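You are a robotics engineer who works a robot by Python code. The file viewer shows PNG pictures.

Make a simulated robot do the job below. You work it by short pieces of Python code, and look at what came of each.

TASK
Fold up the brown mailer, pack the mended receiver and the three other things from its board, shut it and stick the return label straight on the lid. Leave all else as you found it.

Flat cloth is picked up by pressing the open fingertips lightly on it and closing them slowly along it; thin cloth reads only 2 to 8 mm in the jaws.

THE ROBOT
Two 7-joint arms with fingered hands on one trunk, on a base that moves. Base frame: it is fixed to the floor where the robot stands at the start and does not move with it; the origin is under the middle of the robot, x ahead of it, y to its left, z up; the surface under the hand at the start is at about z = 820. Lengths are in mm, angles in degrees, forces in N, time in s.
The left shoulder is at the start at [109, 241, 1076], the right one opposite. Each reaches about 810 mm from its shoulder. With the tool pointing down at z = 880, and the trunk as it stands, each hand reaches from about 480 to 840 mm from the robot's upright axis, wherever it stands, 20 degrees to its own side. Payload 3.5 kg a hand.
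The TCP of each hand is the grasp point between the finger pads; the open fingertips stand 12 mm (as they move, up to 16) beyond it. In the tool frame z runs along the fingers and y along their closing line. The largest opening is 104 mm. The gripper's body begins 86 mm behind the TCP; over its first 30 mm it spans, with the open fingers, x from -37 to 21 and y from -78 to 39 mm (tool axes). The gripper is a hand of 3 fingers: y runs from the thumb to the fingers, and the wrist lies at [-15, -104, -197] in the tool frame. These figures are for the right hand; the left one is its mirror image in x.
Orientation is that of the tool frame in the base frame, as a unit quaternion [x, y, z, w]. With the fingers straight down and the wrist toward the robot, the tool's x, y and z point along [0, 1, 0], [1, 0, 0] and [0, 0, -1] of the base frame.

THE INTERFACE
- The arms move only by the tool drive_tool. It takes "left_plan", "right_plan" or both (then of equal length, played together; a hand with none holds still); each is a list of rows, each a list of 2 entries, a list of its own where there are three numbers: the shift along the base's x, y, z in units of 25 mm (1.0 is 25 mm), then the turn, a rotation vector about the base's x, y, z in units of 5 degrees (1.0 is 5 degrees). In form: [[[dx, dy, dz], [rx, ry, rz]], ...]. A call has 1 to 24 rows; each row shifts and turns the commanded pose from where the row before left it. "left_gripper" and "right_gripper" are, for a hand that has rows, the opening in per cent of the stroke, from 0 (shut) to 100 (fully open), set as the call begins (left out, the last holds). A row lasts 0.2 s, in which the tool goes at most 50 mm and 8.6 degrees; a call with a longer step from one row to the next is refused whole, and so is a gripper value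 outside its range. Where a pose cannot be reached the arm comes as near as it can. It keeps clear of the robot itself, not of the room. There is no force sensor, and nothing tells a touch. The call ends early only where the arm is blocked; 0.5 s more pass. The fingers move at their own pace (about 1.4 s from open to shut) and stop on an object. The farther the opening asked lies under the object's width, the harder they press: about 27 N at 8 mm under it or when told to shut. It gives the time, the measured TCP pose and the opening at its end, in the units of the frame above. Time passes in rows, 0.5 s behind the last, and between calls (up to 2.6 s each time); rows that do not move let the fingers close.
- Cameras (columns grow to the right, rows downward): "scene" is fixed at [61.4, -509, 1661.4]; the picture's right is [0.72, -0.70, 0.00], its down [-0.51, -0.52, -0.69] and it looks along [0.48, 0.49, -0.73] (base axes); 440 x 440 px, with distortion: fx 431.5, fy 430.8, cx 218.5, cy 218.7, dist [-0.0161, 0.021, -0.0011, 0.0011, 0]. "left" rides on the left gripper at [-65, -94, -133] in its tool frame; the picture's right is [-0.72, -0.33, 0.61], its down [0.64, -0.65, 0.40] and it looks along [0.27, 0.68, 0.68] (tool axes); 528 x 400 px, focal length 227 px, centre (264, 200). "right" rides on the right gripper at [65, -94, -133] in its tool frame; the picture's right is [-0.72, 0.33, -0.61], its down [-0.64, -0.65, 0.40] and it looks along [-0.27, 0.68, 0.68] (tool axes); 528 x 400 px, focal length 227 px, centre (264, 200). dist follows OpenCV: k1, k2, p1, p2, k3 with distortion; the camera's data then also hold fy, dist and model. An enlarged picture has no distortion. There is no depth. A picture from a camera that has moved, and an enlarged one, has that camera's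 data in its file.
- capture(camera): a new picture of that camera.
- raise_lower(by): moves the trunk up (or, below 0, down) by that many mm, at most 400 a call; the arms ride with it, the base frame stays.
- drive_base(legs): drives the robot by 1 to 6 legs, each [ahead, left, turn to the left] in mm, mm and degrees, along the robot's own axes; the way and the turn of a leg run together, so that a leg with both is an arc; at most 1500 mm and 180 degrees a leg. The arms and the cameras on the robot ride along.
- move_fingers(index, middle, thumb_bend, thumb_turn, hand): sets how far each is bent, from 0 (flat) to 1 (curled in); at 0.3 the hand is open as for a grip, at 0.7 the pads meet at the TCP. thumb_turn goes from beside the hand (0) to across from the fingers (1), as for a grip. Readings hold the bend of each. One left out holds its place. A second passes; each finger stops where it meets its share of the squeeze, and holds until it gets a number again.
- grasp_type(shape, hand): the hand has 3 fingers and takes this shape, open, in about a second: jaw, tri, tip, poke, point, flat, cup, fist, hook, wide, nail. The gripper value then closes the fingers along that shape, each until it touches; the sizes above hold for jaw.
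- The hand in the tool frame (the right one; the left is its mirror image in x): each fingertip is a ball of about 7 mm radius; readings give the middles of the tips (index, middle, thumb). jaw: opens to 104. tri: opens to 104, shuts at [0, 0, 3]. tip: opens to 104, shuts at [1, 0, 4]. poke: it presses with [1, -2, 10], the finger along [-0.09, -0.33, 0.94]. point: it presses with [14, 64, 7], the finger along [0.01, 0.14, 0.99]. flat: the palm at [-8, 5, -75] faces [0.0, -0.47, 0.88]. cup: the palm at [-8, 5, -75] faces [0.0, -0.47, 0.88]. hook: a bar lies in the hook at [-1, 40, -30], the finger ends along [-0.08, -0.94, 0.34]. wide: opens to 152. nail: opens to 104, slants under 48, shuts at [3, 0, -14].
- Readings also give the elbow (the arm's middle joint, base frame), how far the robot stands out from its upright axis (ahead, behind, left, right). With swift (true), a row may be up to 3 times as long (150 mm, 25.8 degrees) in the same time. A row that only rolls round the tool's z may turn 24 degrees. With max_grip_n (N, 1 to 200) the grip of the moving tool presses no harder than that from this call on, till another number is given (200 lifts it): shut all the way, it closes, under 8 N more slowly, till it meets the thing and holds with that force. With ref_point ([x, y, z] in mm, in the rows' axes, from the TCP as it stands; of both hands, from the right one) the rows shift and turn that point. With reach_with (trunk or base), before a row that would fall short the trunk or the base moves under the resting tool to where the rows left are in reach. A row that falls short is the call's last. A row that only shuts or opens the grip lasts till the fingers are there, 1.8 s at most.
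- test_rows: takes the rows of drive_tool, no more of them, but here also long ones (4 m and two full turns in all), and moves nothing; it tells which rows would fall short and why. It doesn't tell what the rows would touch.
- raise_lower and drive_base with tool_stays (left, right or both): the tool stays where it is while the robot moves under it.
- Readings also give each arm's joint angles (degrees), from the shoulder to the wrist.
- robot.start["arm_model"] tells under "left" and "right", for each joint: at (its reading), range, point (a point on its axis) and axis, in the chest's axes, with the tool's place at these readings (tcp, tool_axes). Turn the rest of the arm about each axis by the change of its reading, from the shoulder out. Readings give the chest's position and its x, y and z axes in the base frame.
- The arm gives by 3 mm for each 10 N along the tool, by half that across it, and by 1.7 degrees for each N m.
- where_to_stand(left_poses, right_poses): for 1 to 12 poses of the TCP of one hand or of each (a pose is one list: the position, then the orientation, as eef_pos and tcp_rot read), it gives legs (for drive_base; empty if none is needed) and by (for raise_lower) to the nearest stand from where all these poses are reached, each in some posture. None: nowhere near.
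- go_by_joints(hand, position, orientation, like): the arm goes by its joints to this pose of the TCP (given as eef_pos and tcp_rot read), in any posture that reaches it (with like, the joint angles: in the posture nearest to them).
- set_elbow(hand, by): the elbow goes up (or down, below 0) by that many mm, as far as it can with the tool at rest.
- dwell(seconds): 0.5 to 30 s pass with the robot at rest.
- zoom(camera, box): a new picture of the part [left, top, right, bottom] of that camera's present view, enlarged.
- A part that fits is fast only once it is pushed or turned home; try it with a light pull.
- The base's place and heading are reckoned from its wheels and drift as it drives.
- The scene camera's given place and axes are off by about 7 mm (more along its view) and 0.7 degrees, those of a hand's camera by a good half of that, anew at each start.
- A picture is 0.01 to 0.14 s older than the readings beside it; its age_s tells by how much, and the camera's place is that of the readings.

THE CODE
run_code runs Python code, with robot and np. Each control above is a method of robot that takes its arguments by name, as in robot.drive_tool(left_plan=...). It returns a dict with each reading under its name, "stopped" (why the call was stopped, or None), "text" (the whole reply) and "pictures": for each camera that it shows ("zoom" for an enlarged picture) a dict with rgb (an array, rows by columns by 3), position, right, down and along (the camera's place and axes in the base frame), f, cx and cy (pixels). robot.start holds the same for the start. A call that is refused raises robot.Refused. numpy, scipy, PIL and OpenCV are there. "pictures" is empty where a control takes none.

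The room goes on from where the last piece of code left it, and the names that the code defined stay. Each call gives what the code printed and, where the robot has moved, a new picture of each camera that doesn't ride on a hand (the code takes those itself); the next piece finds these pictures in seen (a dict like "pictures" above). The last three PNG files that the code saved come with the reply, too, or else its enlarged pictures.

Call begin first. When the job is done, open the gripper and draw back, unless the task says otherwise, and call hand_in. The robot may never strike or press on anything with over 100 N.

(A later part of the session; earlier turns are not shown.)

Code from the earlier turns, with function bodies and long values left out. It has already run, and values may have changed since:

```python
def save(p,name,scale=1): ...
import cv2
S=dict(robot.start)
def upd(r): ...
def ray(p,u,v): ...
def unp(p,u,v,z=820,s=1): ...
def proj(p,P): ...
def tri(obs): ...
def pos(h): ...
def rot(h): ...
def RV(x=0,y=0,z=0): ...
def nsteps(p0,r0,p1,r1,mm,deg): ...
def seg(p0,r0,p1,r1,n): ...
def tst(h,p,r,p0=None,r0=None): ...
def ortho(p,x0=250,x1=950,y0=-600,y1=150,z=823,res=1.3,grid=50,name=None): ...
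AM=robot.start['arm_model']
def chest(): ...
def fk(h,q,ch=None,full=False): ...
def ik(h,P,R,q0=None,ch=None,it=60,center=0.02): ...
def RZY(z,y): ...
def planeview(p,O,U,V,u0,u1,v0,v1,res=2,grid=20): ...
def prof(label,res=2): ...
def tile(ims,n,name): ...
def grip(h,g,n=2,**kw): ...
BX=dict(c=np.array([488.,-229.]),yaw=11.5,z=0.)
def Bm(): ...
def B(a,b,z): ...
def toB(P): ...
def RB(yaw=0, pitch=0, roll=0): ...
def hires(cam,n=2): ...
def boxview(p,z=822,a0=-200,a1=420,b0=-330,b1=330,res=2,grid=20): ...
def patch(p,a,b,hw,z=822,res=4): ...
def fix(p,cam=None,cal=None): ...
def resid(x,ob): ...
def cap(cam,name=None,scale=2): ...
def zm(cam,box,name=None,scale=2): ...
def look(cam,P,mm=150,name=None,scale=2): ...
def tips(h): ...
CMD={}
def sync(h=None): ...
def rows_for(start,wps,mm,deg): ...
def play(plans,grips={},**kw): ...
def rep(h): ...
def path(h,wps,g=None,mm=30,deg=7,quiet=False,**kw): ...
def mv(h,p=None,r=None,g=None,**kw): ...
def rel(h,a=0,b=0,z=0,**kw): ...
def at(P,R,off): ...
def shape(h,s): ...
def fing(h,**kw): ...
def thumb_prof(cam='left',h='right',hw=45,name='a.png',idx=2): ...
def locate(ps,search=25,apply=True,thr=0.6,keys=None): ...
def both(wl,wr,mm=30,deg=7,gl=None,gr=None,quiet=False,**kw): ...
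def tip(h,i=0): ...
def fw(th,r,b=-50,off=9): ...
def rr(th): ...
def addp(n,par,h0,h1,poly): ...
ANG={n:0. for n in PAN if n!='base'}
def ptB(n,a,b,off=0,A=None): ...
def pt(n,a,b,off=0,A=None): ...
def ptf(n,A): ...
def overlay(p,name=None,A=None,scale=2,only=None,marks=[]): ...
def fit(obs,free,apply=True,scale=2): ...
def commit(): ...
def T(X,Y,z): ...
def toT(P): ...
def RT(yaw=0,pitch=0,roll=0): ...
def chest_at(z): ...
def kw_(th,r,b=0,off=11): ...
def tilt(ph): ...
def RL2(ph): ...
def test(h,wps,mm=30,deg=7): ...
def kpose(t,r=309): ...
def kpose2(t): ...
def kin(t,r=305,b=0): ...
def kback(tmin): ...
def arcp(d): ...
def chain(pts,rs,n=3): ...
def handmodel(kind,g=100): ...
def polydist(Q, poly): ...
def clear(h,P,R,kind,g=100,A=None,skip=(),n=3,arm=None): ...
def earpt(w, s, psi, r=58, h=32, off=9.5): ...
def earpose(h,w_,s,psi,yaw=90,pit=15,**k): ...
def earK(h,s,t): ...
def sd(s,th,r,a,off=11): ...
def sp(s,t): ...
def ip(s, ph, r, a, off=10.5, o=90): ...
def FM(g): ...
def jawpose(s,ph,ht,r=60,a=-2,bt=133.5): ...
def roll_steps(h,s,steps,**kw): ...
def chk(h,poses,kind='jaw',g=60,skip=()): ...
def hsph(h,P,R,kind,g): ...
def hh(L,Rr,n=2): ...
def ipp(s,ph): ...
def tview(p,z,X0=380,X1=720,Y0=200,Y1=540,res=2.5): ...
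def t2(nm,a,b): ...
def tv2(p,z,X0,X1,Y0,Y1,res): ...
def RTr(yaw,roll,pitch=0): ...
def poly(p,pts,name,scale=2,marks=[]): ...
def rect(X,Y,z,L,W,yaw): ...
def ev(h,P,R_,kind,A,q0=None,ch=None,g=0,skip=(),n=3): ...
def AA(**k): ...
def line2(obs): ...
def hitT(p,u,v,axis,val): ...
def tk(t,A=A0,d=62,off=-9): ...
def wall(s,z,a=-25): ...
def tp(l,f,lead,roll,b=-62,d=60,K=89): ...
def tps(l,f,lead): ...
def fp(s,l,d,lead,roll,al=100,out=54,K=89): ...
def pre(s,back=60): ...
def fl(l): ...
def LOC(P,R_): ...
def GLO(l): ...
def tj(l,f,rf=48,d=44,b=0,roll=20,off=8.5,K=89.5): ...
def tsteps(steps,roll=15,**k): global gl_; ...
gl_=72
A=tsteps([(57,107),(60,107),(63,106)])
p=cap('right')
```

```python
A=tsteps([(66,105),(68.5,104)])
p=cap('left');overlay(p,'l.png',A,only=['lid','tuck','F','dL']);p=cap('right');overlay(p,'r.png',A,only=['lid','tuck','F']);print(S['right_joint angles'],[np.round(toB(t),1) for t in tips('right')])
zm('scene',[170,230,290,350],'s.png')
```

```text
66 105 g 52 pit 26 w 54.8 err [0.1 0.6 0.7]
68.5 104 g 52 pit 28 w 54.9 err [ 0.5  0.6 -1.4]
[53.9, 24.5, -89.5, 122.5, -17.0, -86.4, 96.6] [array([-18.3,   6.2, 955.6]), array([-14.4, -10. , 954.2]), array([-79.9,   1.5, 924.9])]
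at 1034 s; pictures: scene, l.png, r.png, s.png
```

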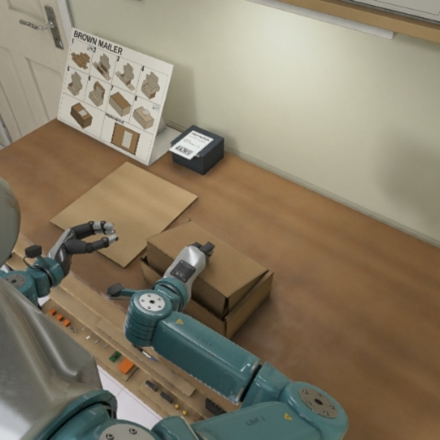

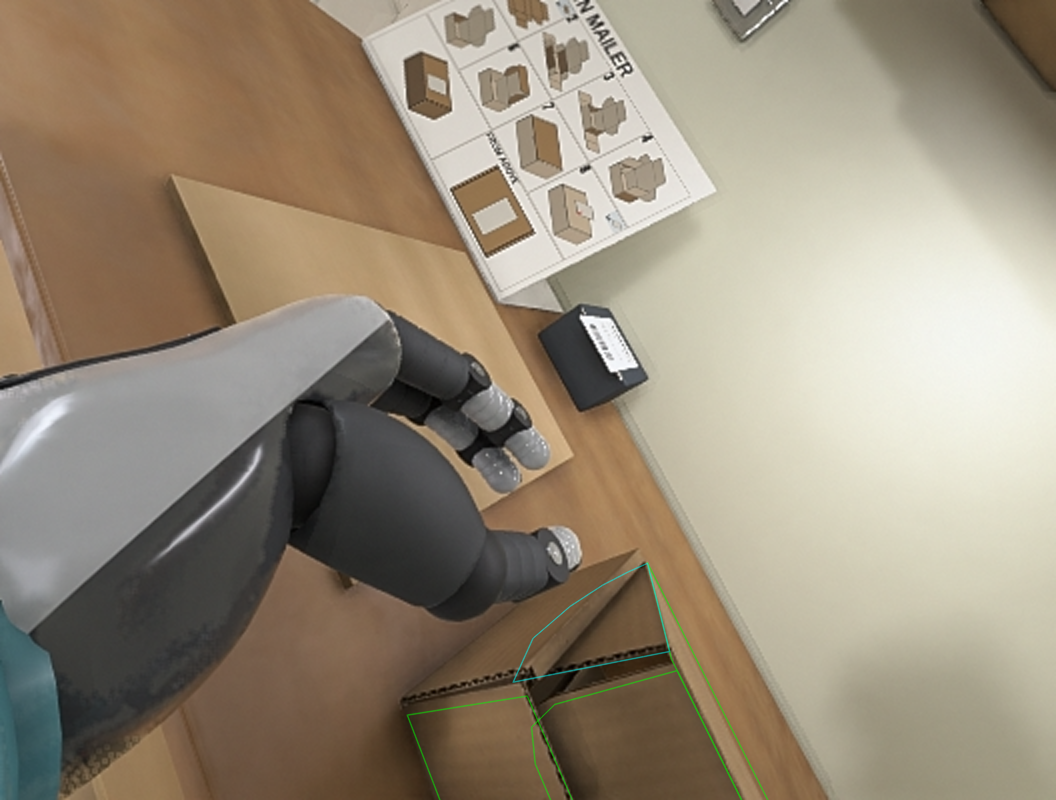

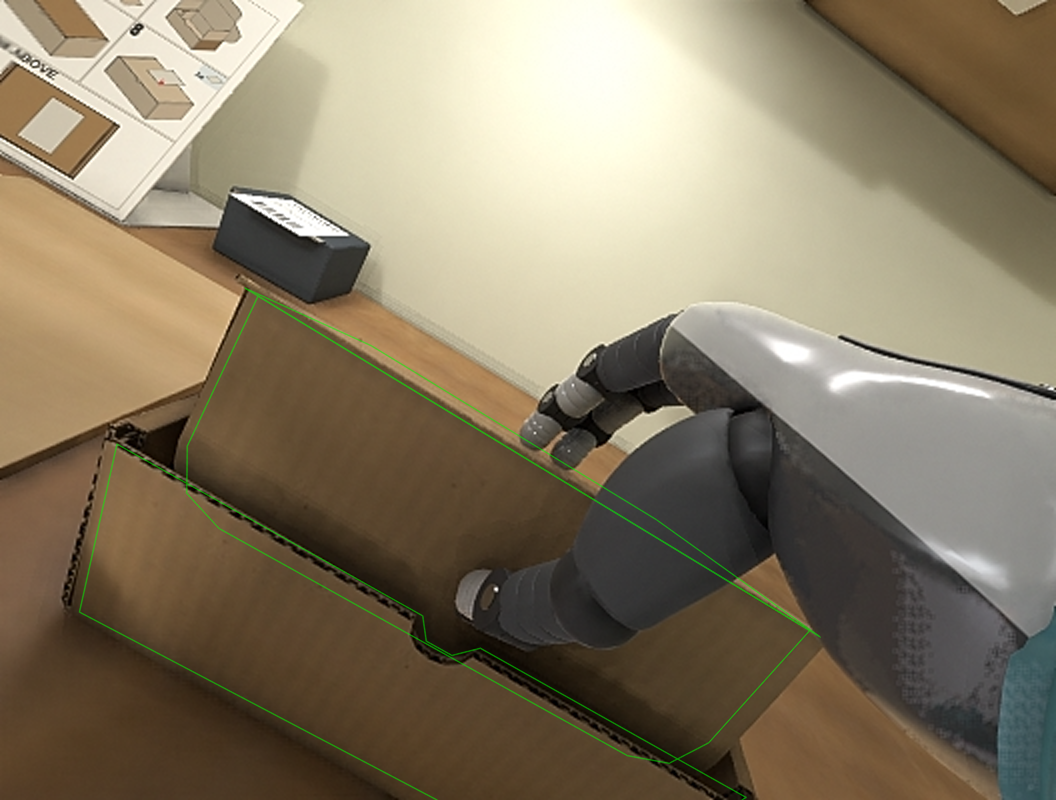

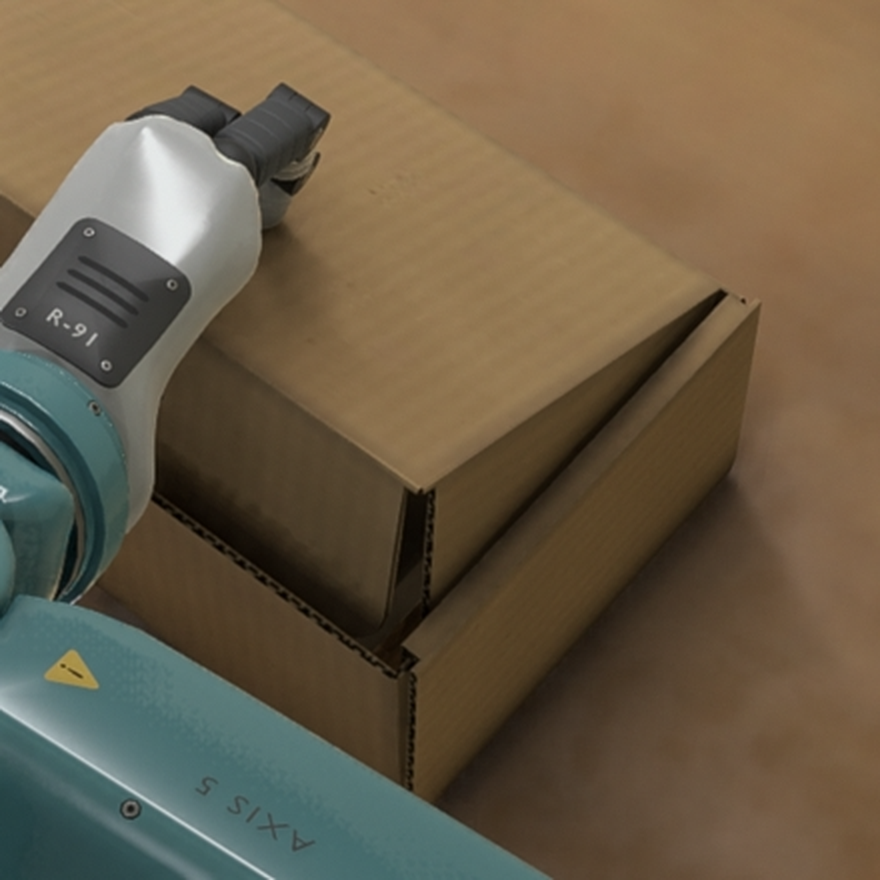

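```python
print(S['right_bend'],S['right_fingertips'])
Pc,Rc=CMD['right']
tp_=np.array(S['right_fingertips']);fm=(tp_[0]+tp_[1])/2
Fw=Pc+Rc.apply(fm);print('finger mid cmd',toB(Fw))
wps=[]
for pit in [24,20,16,12]:
    R_=RB(0,pit,15);wps.append((Fw-R_.apply(fm),R_))
print(test('right',wps))
path('right',wps,None,mm=6,deg=3)
print([np.round(toB(t),1) for t in tips('right')])
fing('right',thumb_bend=0.2)
print(S['right_bend'],S['right_fingertips'],[np.round(toB(t),1) for t in tips('right')])
p=cap('left','l.png');p=cap('right','r.png')
```

```text
[0.51, 0.49, 0.48, 0.99] [[5.0, 32.0, 5.1], [-11.5, 34.6, 3.9], [1.5, -36.9, 2.4]]
finger mid cmd [-16.8  -2.8 956.3]
every row is in reach
True
right B [-48.   -0.6 954.8] err [2.4 0.3 0.3] rot 0.6 w 54.8 J [58, 24, -80, 123, 8, -88, 92] elb [289, -452, 1073]
[array([-15. ,   6.7, 958.8]), array([-11.4,  -9.4, 956.3]), array([-82. ,  -0.1, 944.4])]
right [0.49, 0.48, 0.26, 1.0] [[5.9, 34.1, 4.4], [-10.5, 36.0, 3.6], [-5.2, -66.9, -2.4]]
[0.49, 0.48, 0.26, 1.0] [[5.9, 34.1, 4.4], [-10.5, 36.0, 3.6], [-5.2, -66.9, -2.4]] [array([-14.3,   6.7, 959.4]), array([-11.6,  -9.3, 956.3]), array([-113.7,   -6.4,  941.6])]
at 1037 s; pictures: scene, l.png, r.png
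```

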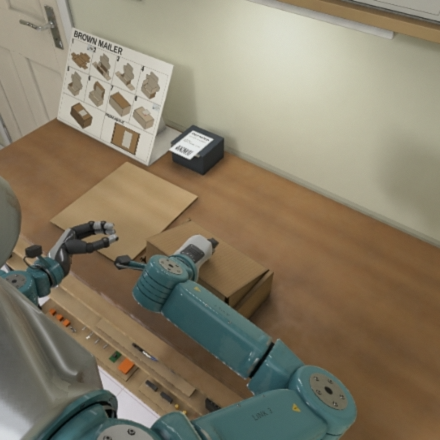

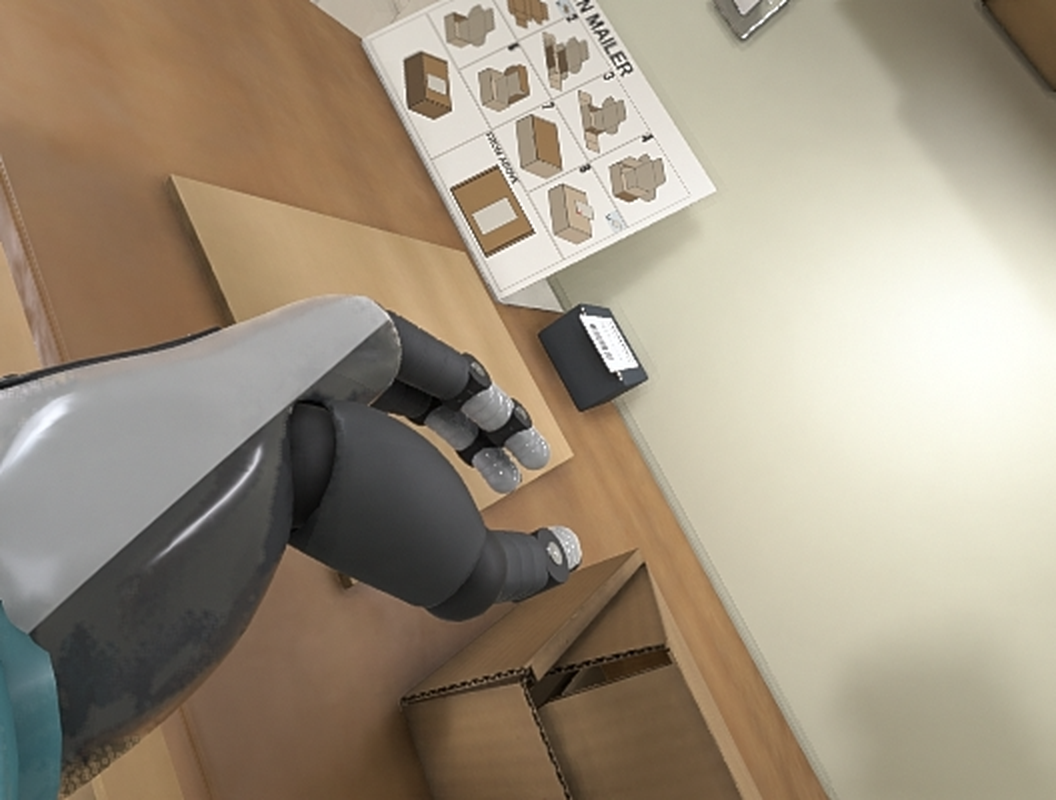

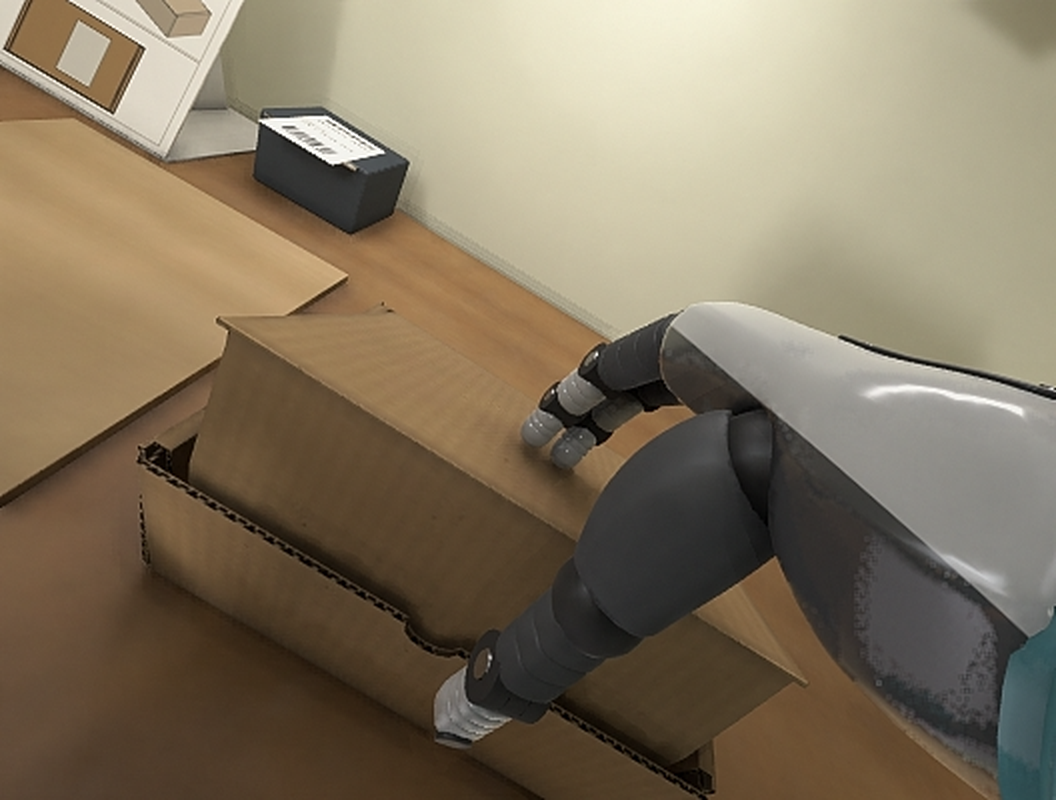

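```python
def lp(l,rf=48,b=0,pit=8,roll=15,off=8.5):
    tp_=np.array(S['right_fingertips']);A=AA(K=89.5,lid=l+.5)
    R_=RB(0,pit,roll);return (pt('lid',322-rf,b,-off,A)-R_.apply(fm2),R_)
tp_=np.array(S['right_fingertips']);fm2=(tp_[0]+tp_[1])/2
wps=[lp(l,pit=p_) for l,p_ in [(70,11),(73,10),(76,9),(79,8),(82,8)]]
print([np.round(toB(w[0]+w[1].apply(fm2)),1) for w in wps])
test('right',wps)
path('right',wps,None,mm=5,deg=3)
print(S['right_bend'],[np.round(toB(t),1) for t in tips('right')])
p=cap('left','l.png');p=cap('right','r.png');zm('scene',[170,230,290,350],'s.png')
```

```text
[array([-17.4,   0. , 956.4]), array([-19.6,  -0. , 951.3]), array([-21.5,  -0. , 946. ]), array([-23.1,   0. , 940.7]), array([-24.5,   0. , 935.2])]
every row is in reach
right B [-59.6   2.3 935.3] err [0.3 1.1 0.5] rot 0.6 w 87.0 J [57, 24, -80, 121, 10, -87, 92] elb [284, -451, 1066]
[0.49, 0.48, 0.23, 1.0] [array([-25.5,   9.5, 937.5]), array([-23. ,  -6.6, 934.3]), array([-125.8,   -4. ,  926.7])]
at 1039 s; pictures: scene, l.png, r.png, s.png
```

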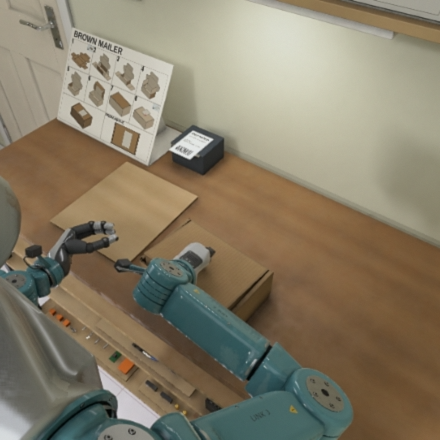

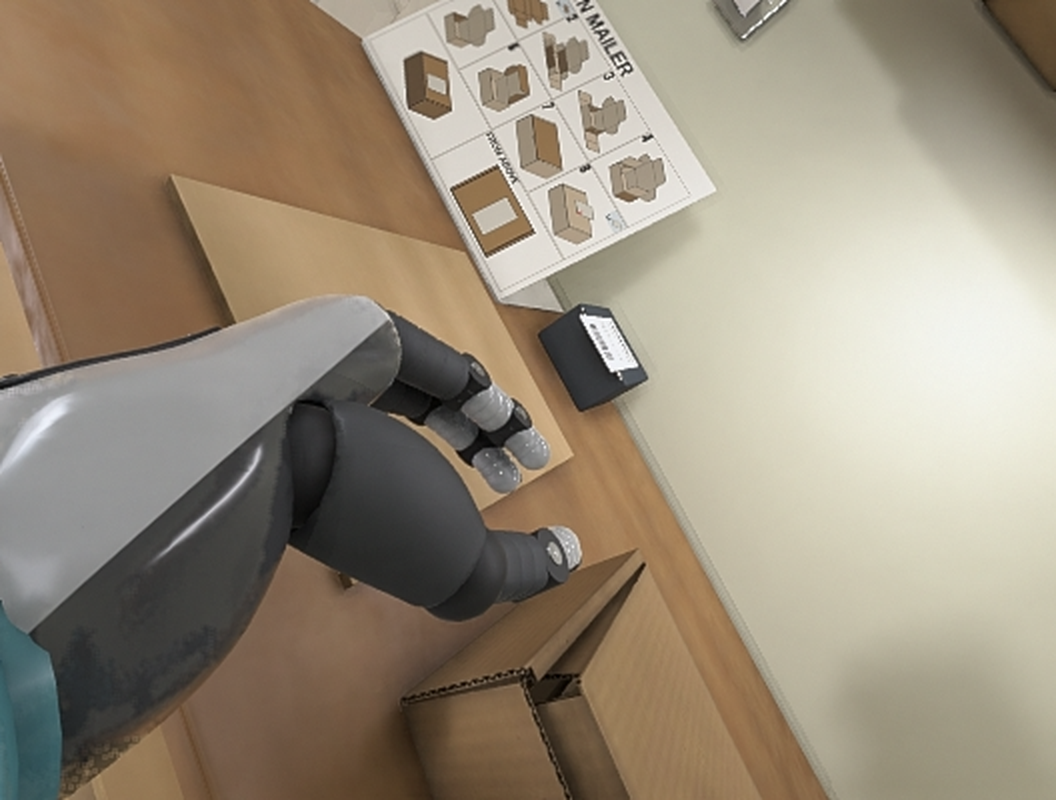

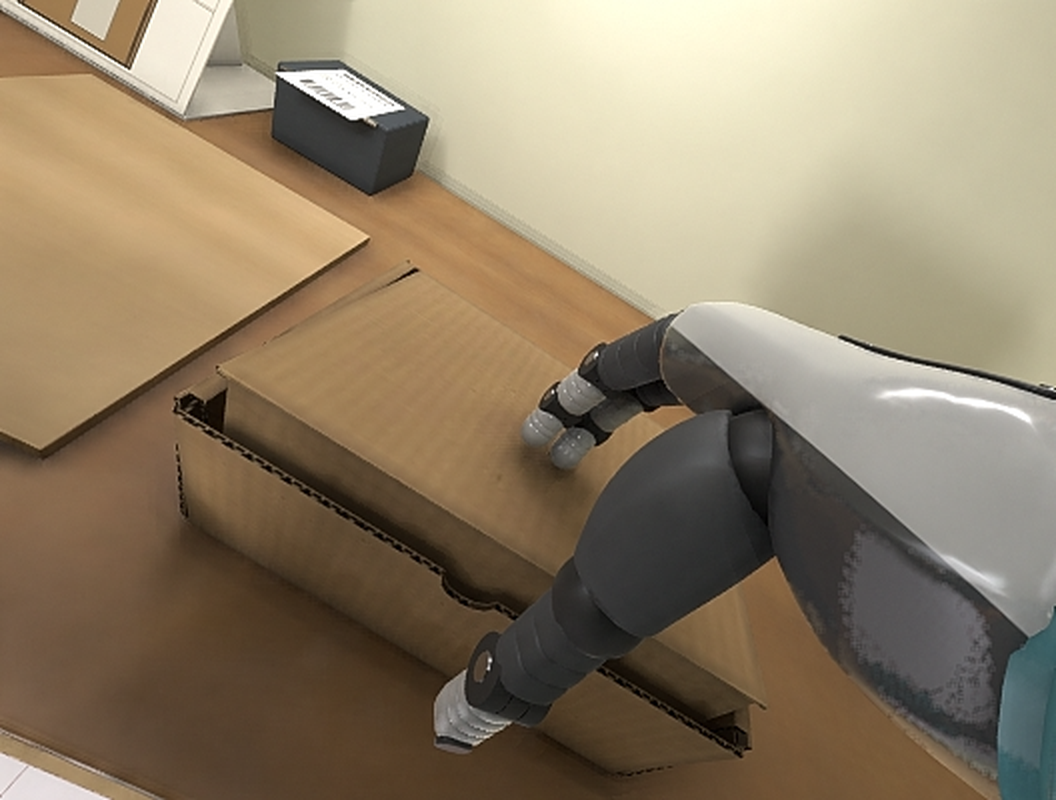

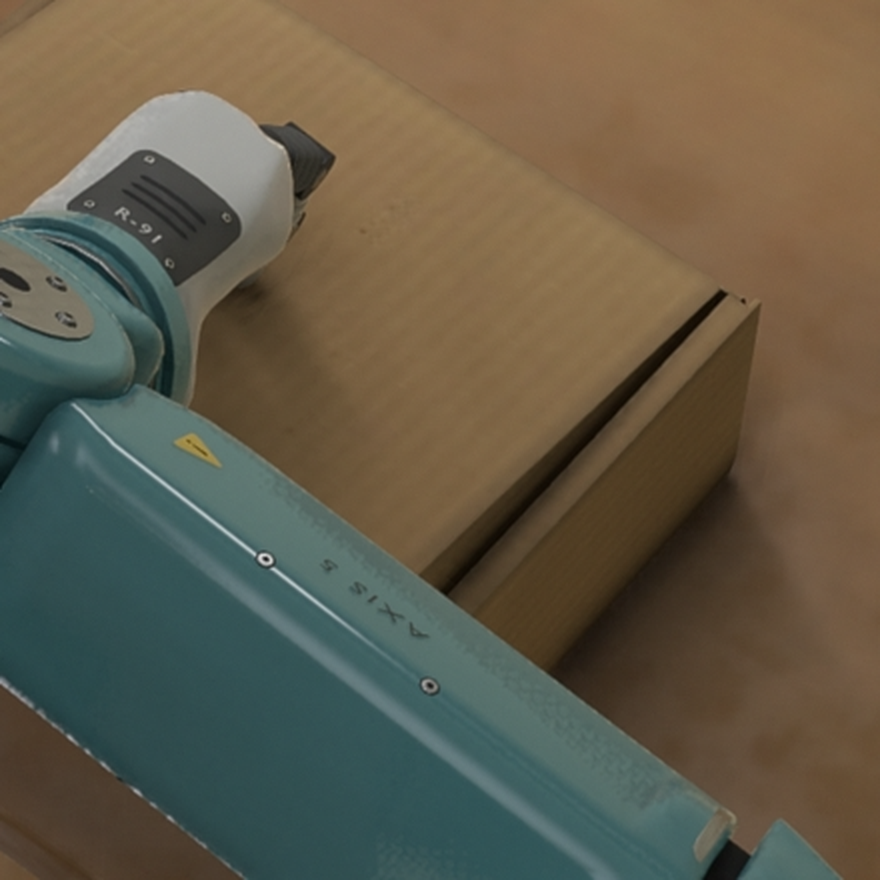

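```python
wps=[lp(l,pit=p_) for l,p_ in [(85,8),(88,8),(90,8)]]
print([np.round(toB(w[0]+w[1].apply(fm2)),1) for w in wps])
path('right',wps,None,mm=4,deg=3)
print(S['right_bend'],[np.round(toB(t),1) for t in tips('right')])
p=cap('left','l.png');p=cap('right','r.png');zm('scene',[170,230,290,350],'s.png')
```

```text
[array([-25.6,  -0. , 929.7]), array([-26.4,   0. , 924.2]), array([-26.7,  -0. , 920.5])]
right B [-61.2   2.2 920.6] err [0.9 1.  0.6] rot 0.6 w 87.0 J [55, 24, -82, 120, 8, -85, 93] elb [281, -454, 1056]
[0.49, 0.49, 0.22, 1.0] [array([-27.1,   9.4, 922.8]), array([-25.2,  -6.8, 918.6]), array([-127.5,   -4. ,  912. ])]
at 1041 s; pictures: scene, l.png, r.png, s.png
```

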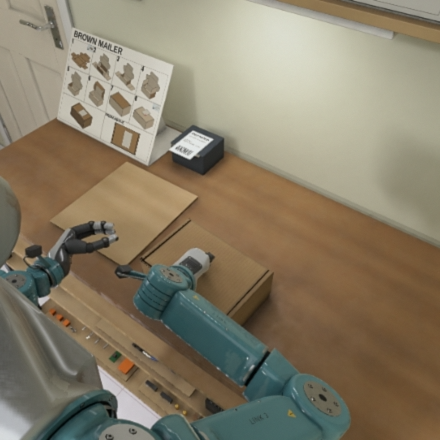

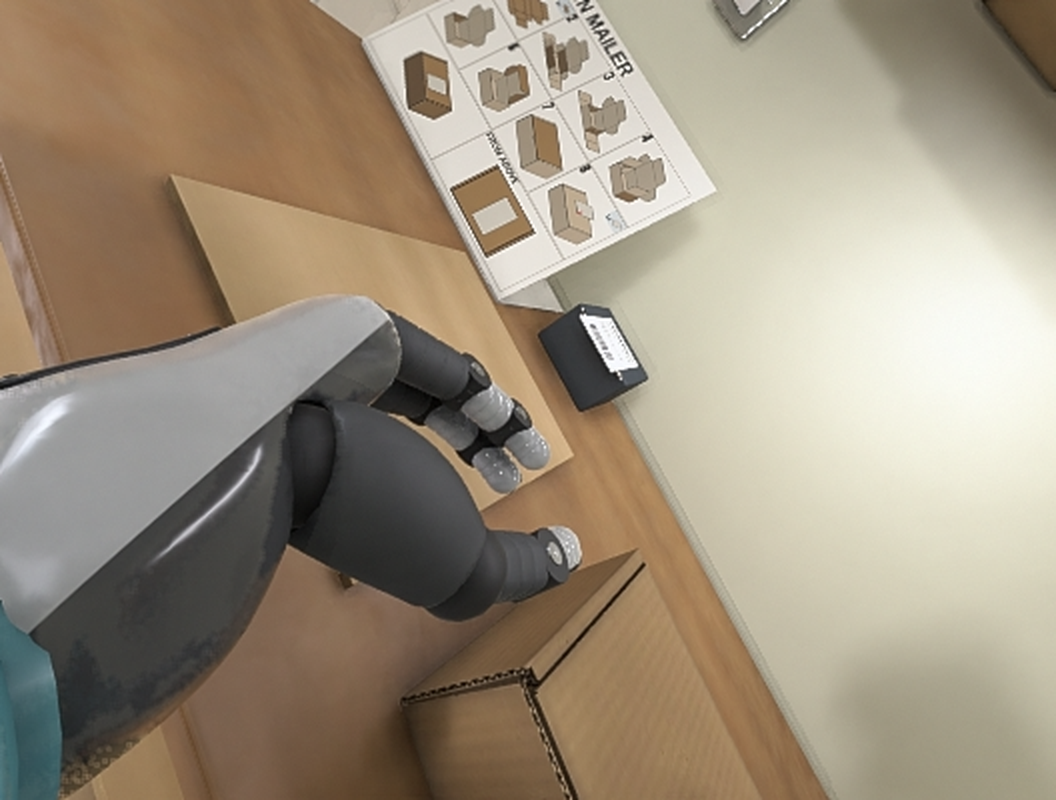

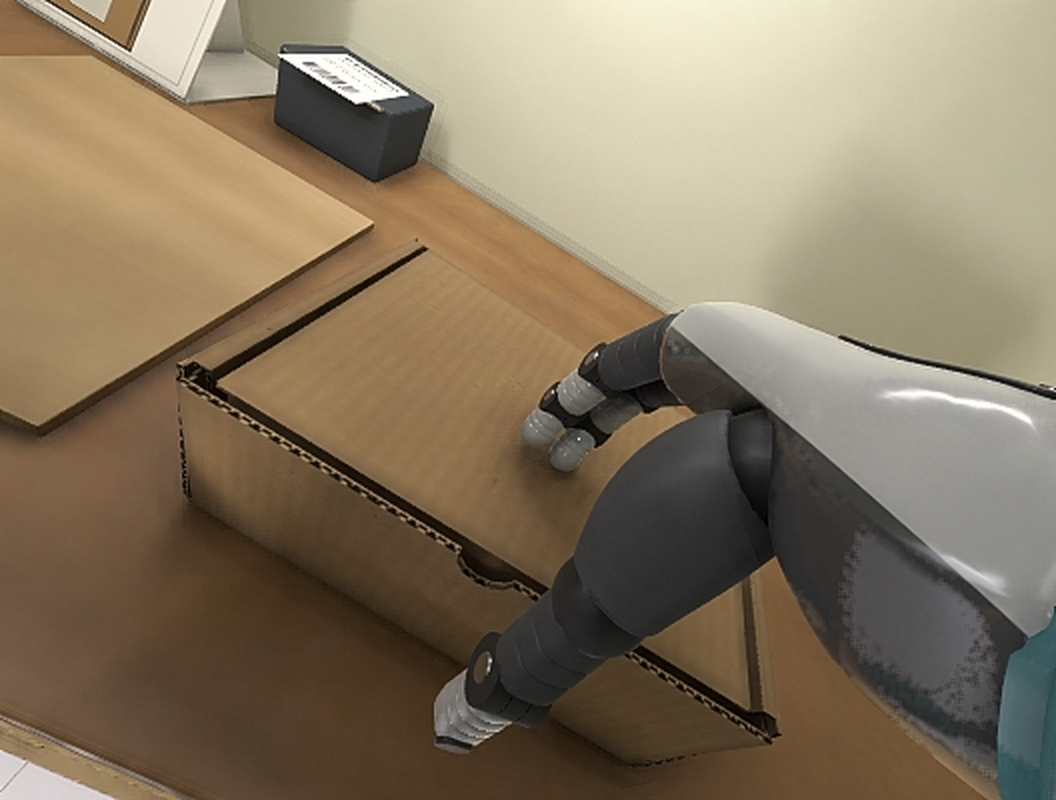

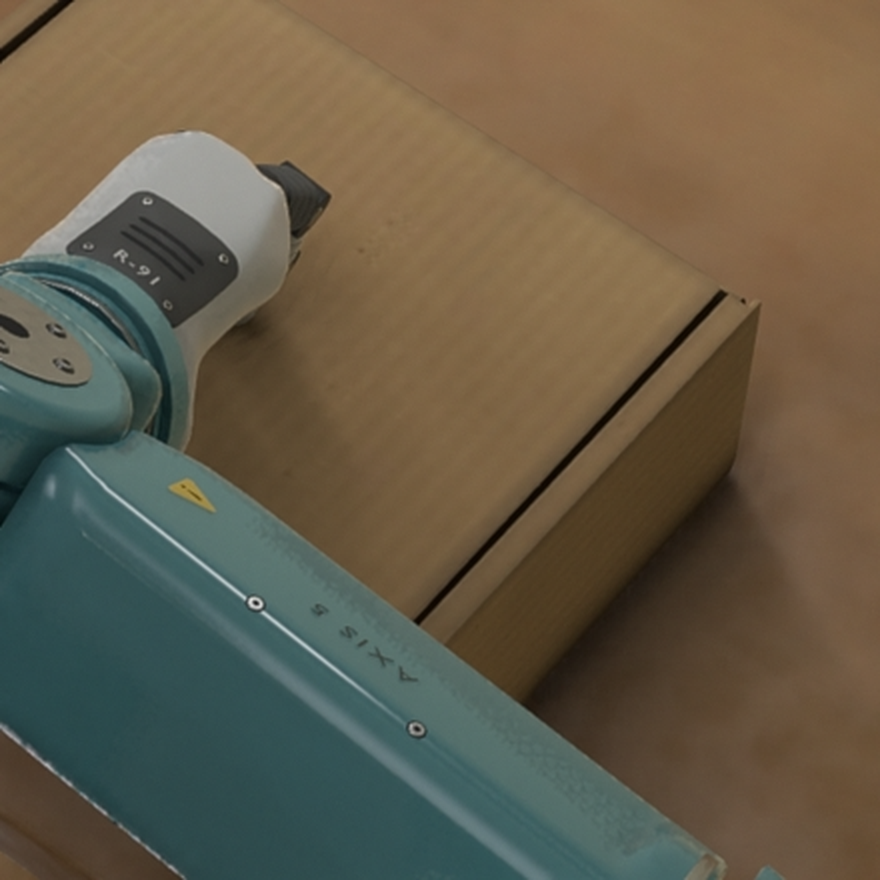

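```python
wps=[lp(l,pit=8) for l in [91,92]]
path('right',wps,None,mm=2,deg=3)
print(S['right_bend'],[np.round(toB(t),1) for t in tips('right')])
p0=cap('right','r0.png')
upd(robot.dwell(seconds=2))
rel('right',0,0,10);rel('right',0,0,18)
p=cap('left','l.png');p=cap('right','r.png')
```

```text
right B [-61.6   2.2 917.5] err [0.7 1.  1.2] rot 0.5 w 87.0 J [55, 24, -82, 119, 7, -85, 93] elb [280, -454, 1058]
[0.49, 0.49, 0.22, 1.0] [array([-27.5,   9.2, 919.8]), array([-26.7,  -7.7, 915.6]), array([-127.9,   -3.8,  908.6])]
right B [-62.    1.2 924.9] err [ 0.3  0.  -1.4] rot 0.4 w 86.9 J [56, 24, -82, 120, 9, -86, 93] elb [284, -453, 1062]
right B [-61.1   2.6 944.6] err [1.2 1.4 0.3] rot 0.4 w 86.9 J [58, 23, -80, 122, 12, -89, 92] elb [292, -447, 1069]
at 1045 s; pictures: scene, r0.png, l.png, r.png
```

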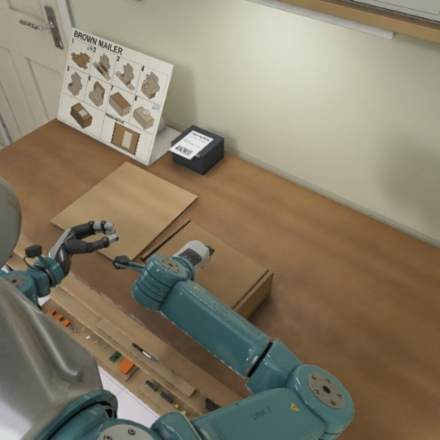

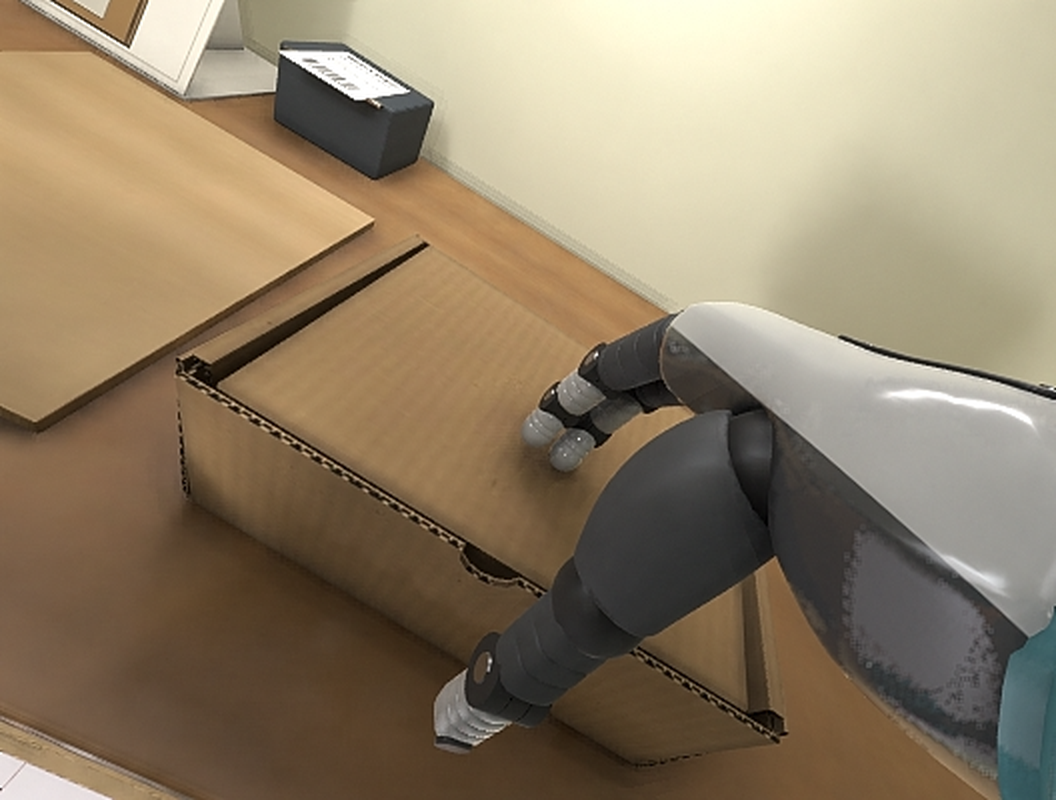

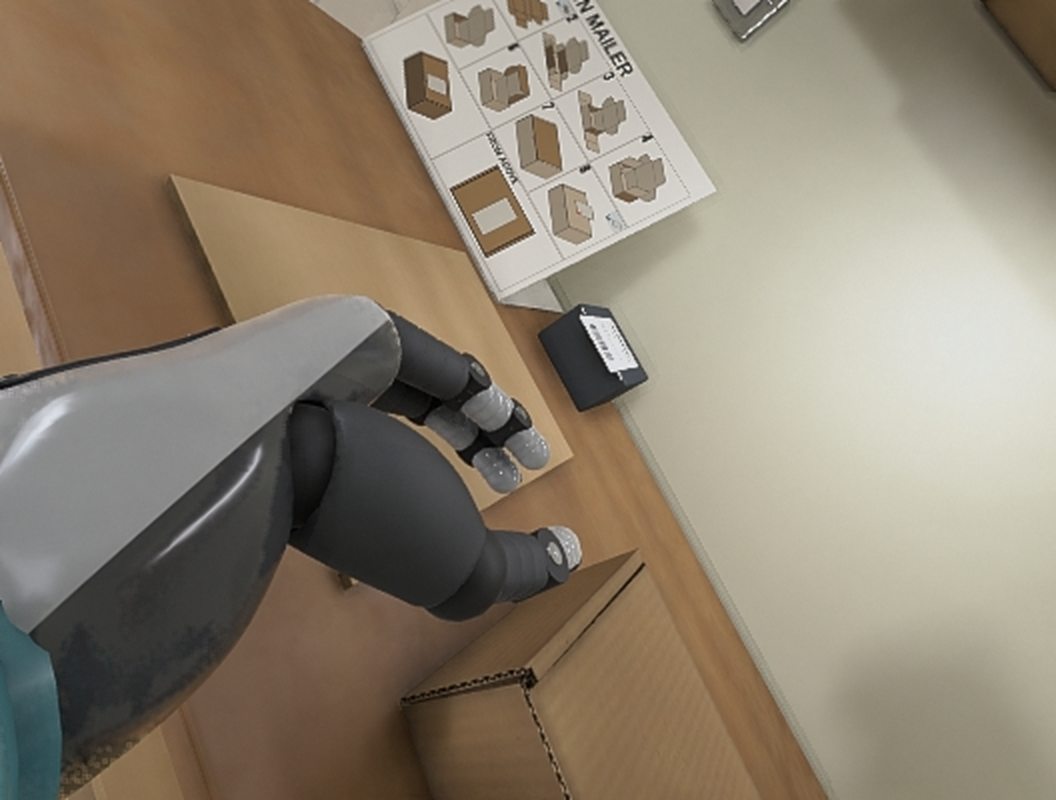

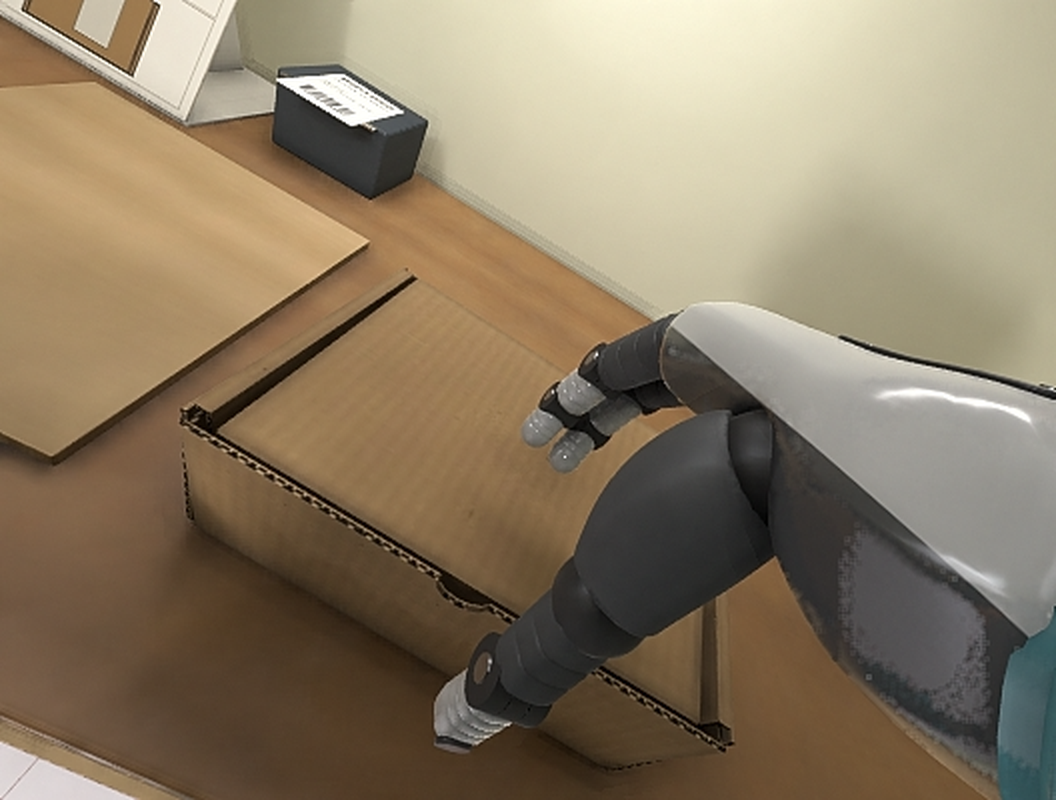

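```python
zm('left',[195,25,315,125],'sheet.png')
zm('left',[255,140,335,215],'lab.png')
rel('right',0,0,60)
p=cap('right','r.png')
print(S['left_joint angles'],S['right_joint angles'],S['chest position'],S['trunk travel left (down, up)'],S['robot x, y, heading'],S['stands out'])
```

```text
right B [ -62.4    2.3 1003.8] err [-0.1  1.1 -0.5] rot 0.4 w 87.0 J [63, 22, -74, 127, 20, -97, 91] elb [308, -440, 1092]
[3.0, 49.9, -57.6, 132.0, 122.6, 71.8, 10.4] [63.0, 21.7, -74.2, 126.6, 19.6, -96.6, 90.6] [-9.3, -159.7, 1245.3] [-339.0, 415.0] [-42.1, -160.8, 8.9] [492.0, 240.0, 528.0, 391.0]
at 1045 s; pictures: scene, sheet.png, lab.png, r.png
```

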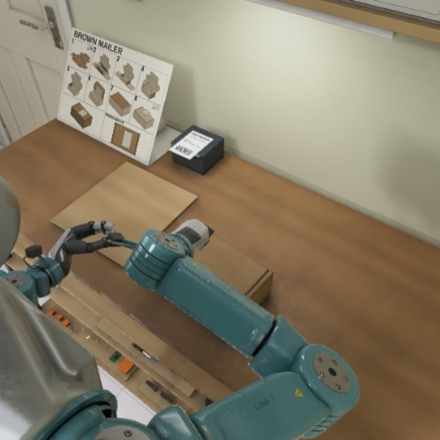

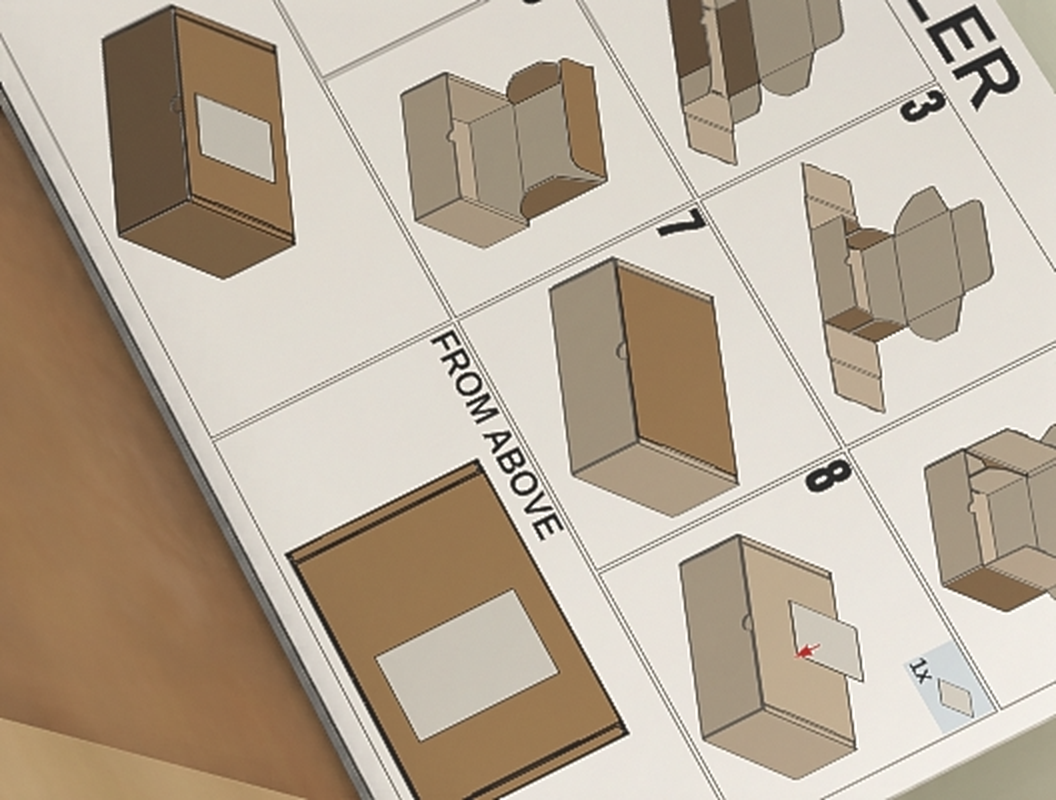

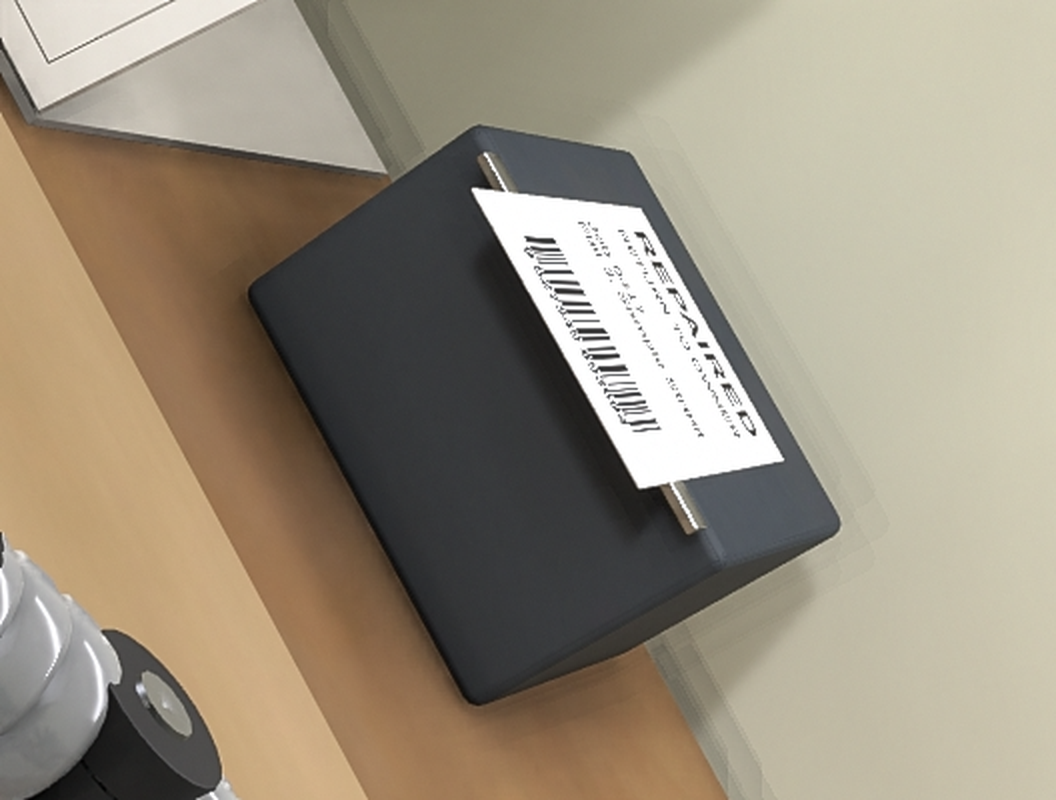

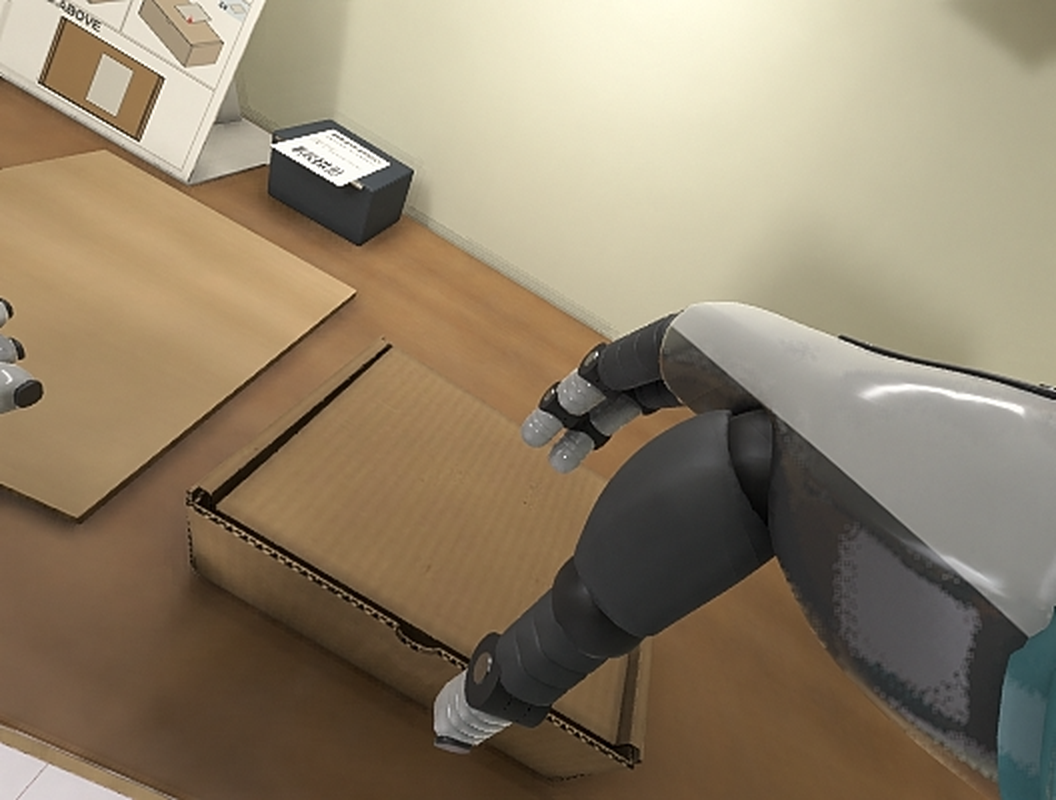

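```python
psh=zm('left',[205,76,290,140],'sheet.png')
psh2=zm('right',[10,0,100,75],'sheet2.png')
```

```text
at 1045 s; pictures: sheet.png, sheet2.png
```

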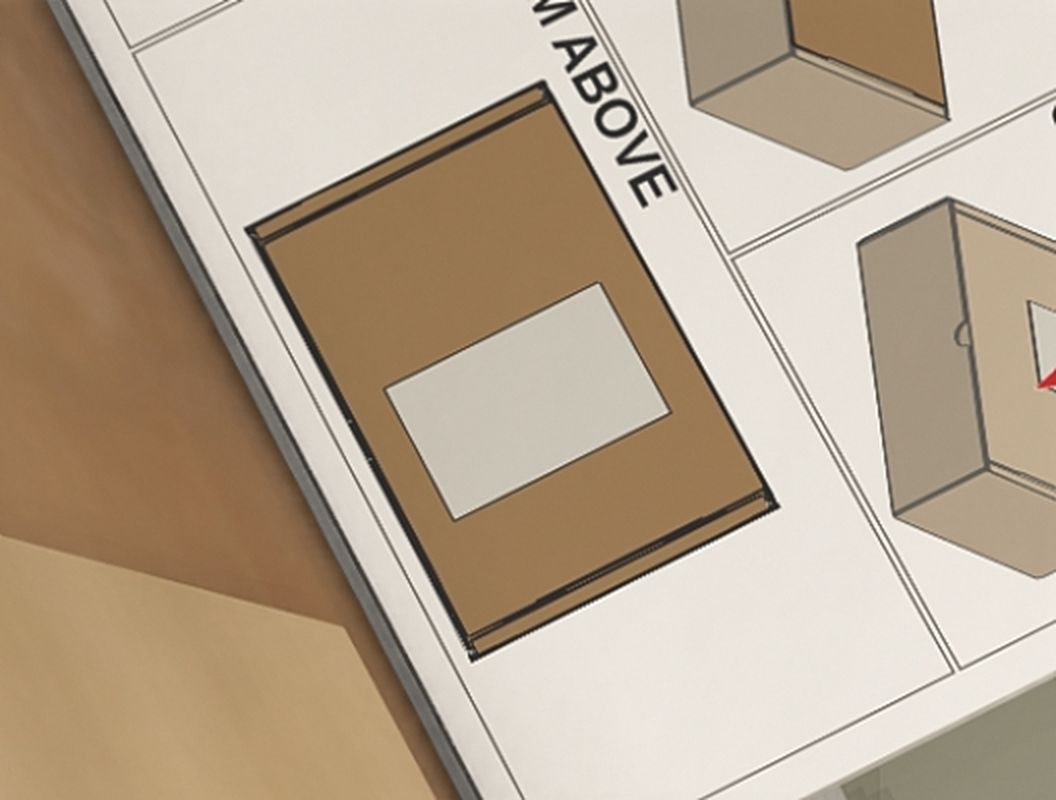

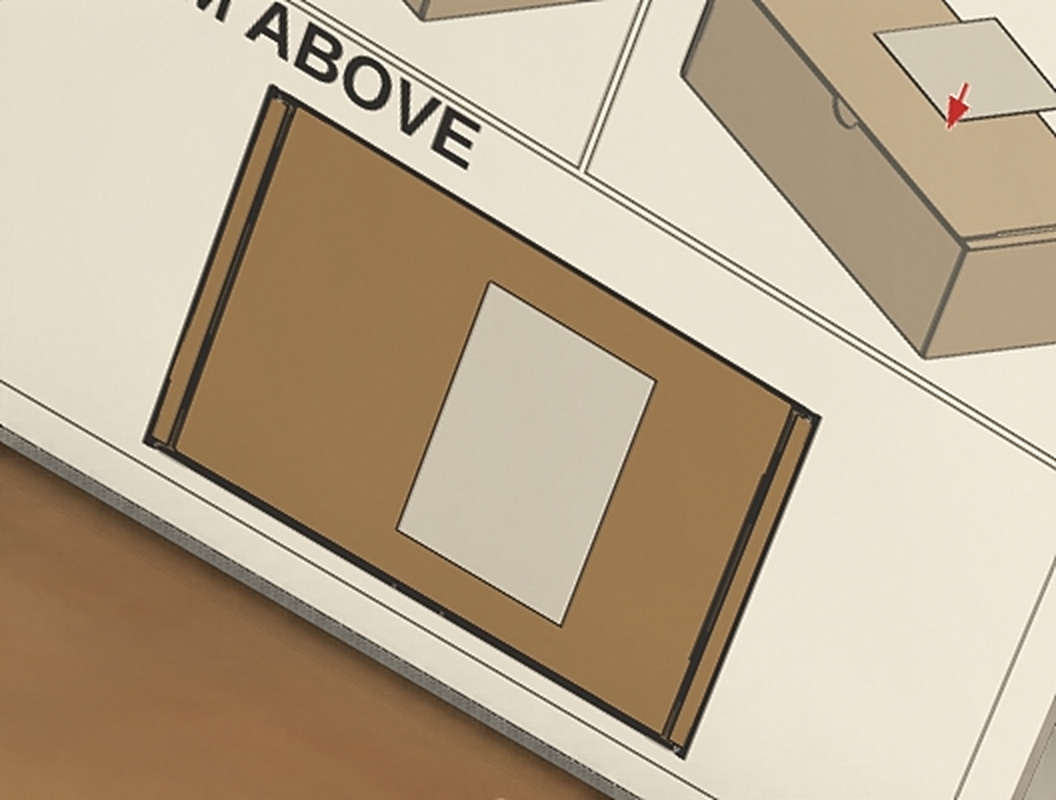

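```python
for box,lab in [([(271,86),(821,418),(684,758),(143,441)],[(490,282),(656,381),(561,625),(397,528)]),([(545,81),(779,507),(472,661),(245,229)],[(599,282),(671,412),(454,521),(385,389)])]:
    H=cv2.getPerspectiveTransform(np.float32(box),np.float32([(81,124.5),(81,-124.5),(-81,-124.5),(-81,124.5)]))
    L=cv2.perspectiveTransform(np.float32([lab]),H)[0];print(np.round(L,1).tolist(),L.mean(0))
print(AM['left']['range'])
```

```text
[[57.29999923706055, 17.799999237060547], [57.599998474121094, -57.70000076293945], [-57.20000076293945, -57.900001525878906], [-57.0, 17.799999237060547]] [  0.2 -20. ]
[[57.20000076293945, 18.299999237060547], [57.599998474121094, -57.5], [-57.70000076293945, -57.79999923706055], [-57.400001525878906, 18.0]] [ -0.1 -19.8]
[[-66.0, 170.0], [-23.0, 147.0], [-147.0, 147.0], [2.0, 144.0], [-164.0, 164.0], [-115.0, 115.0], [-172.0, 172.0]]
at 1045 s; pictures: none, as the robot has not moved
```

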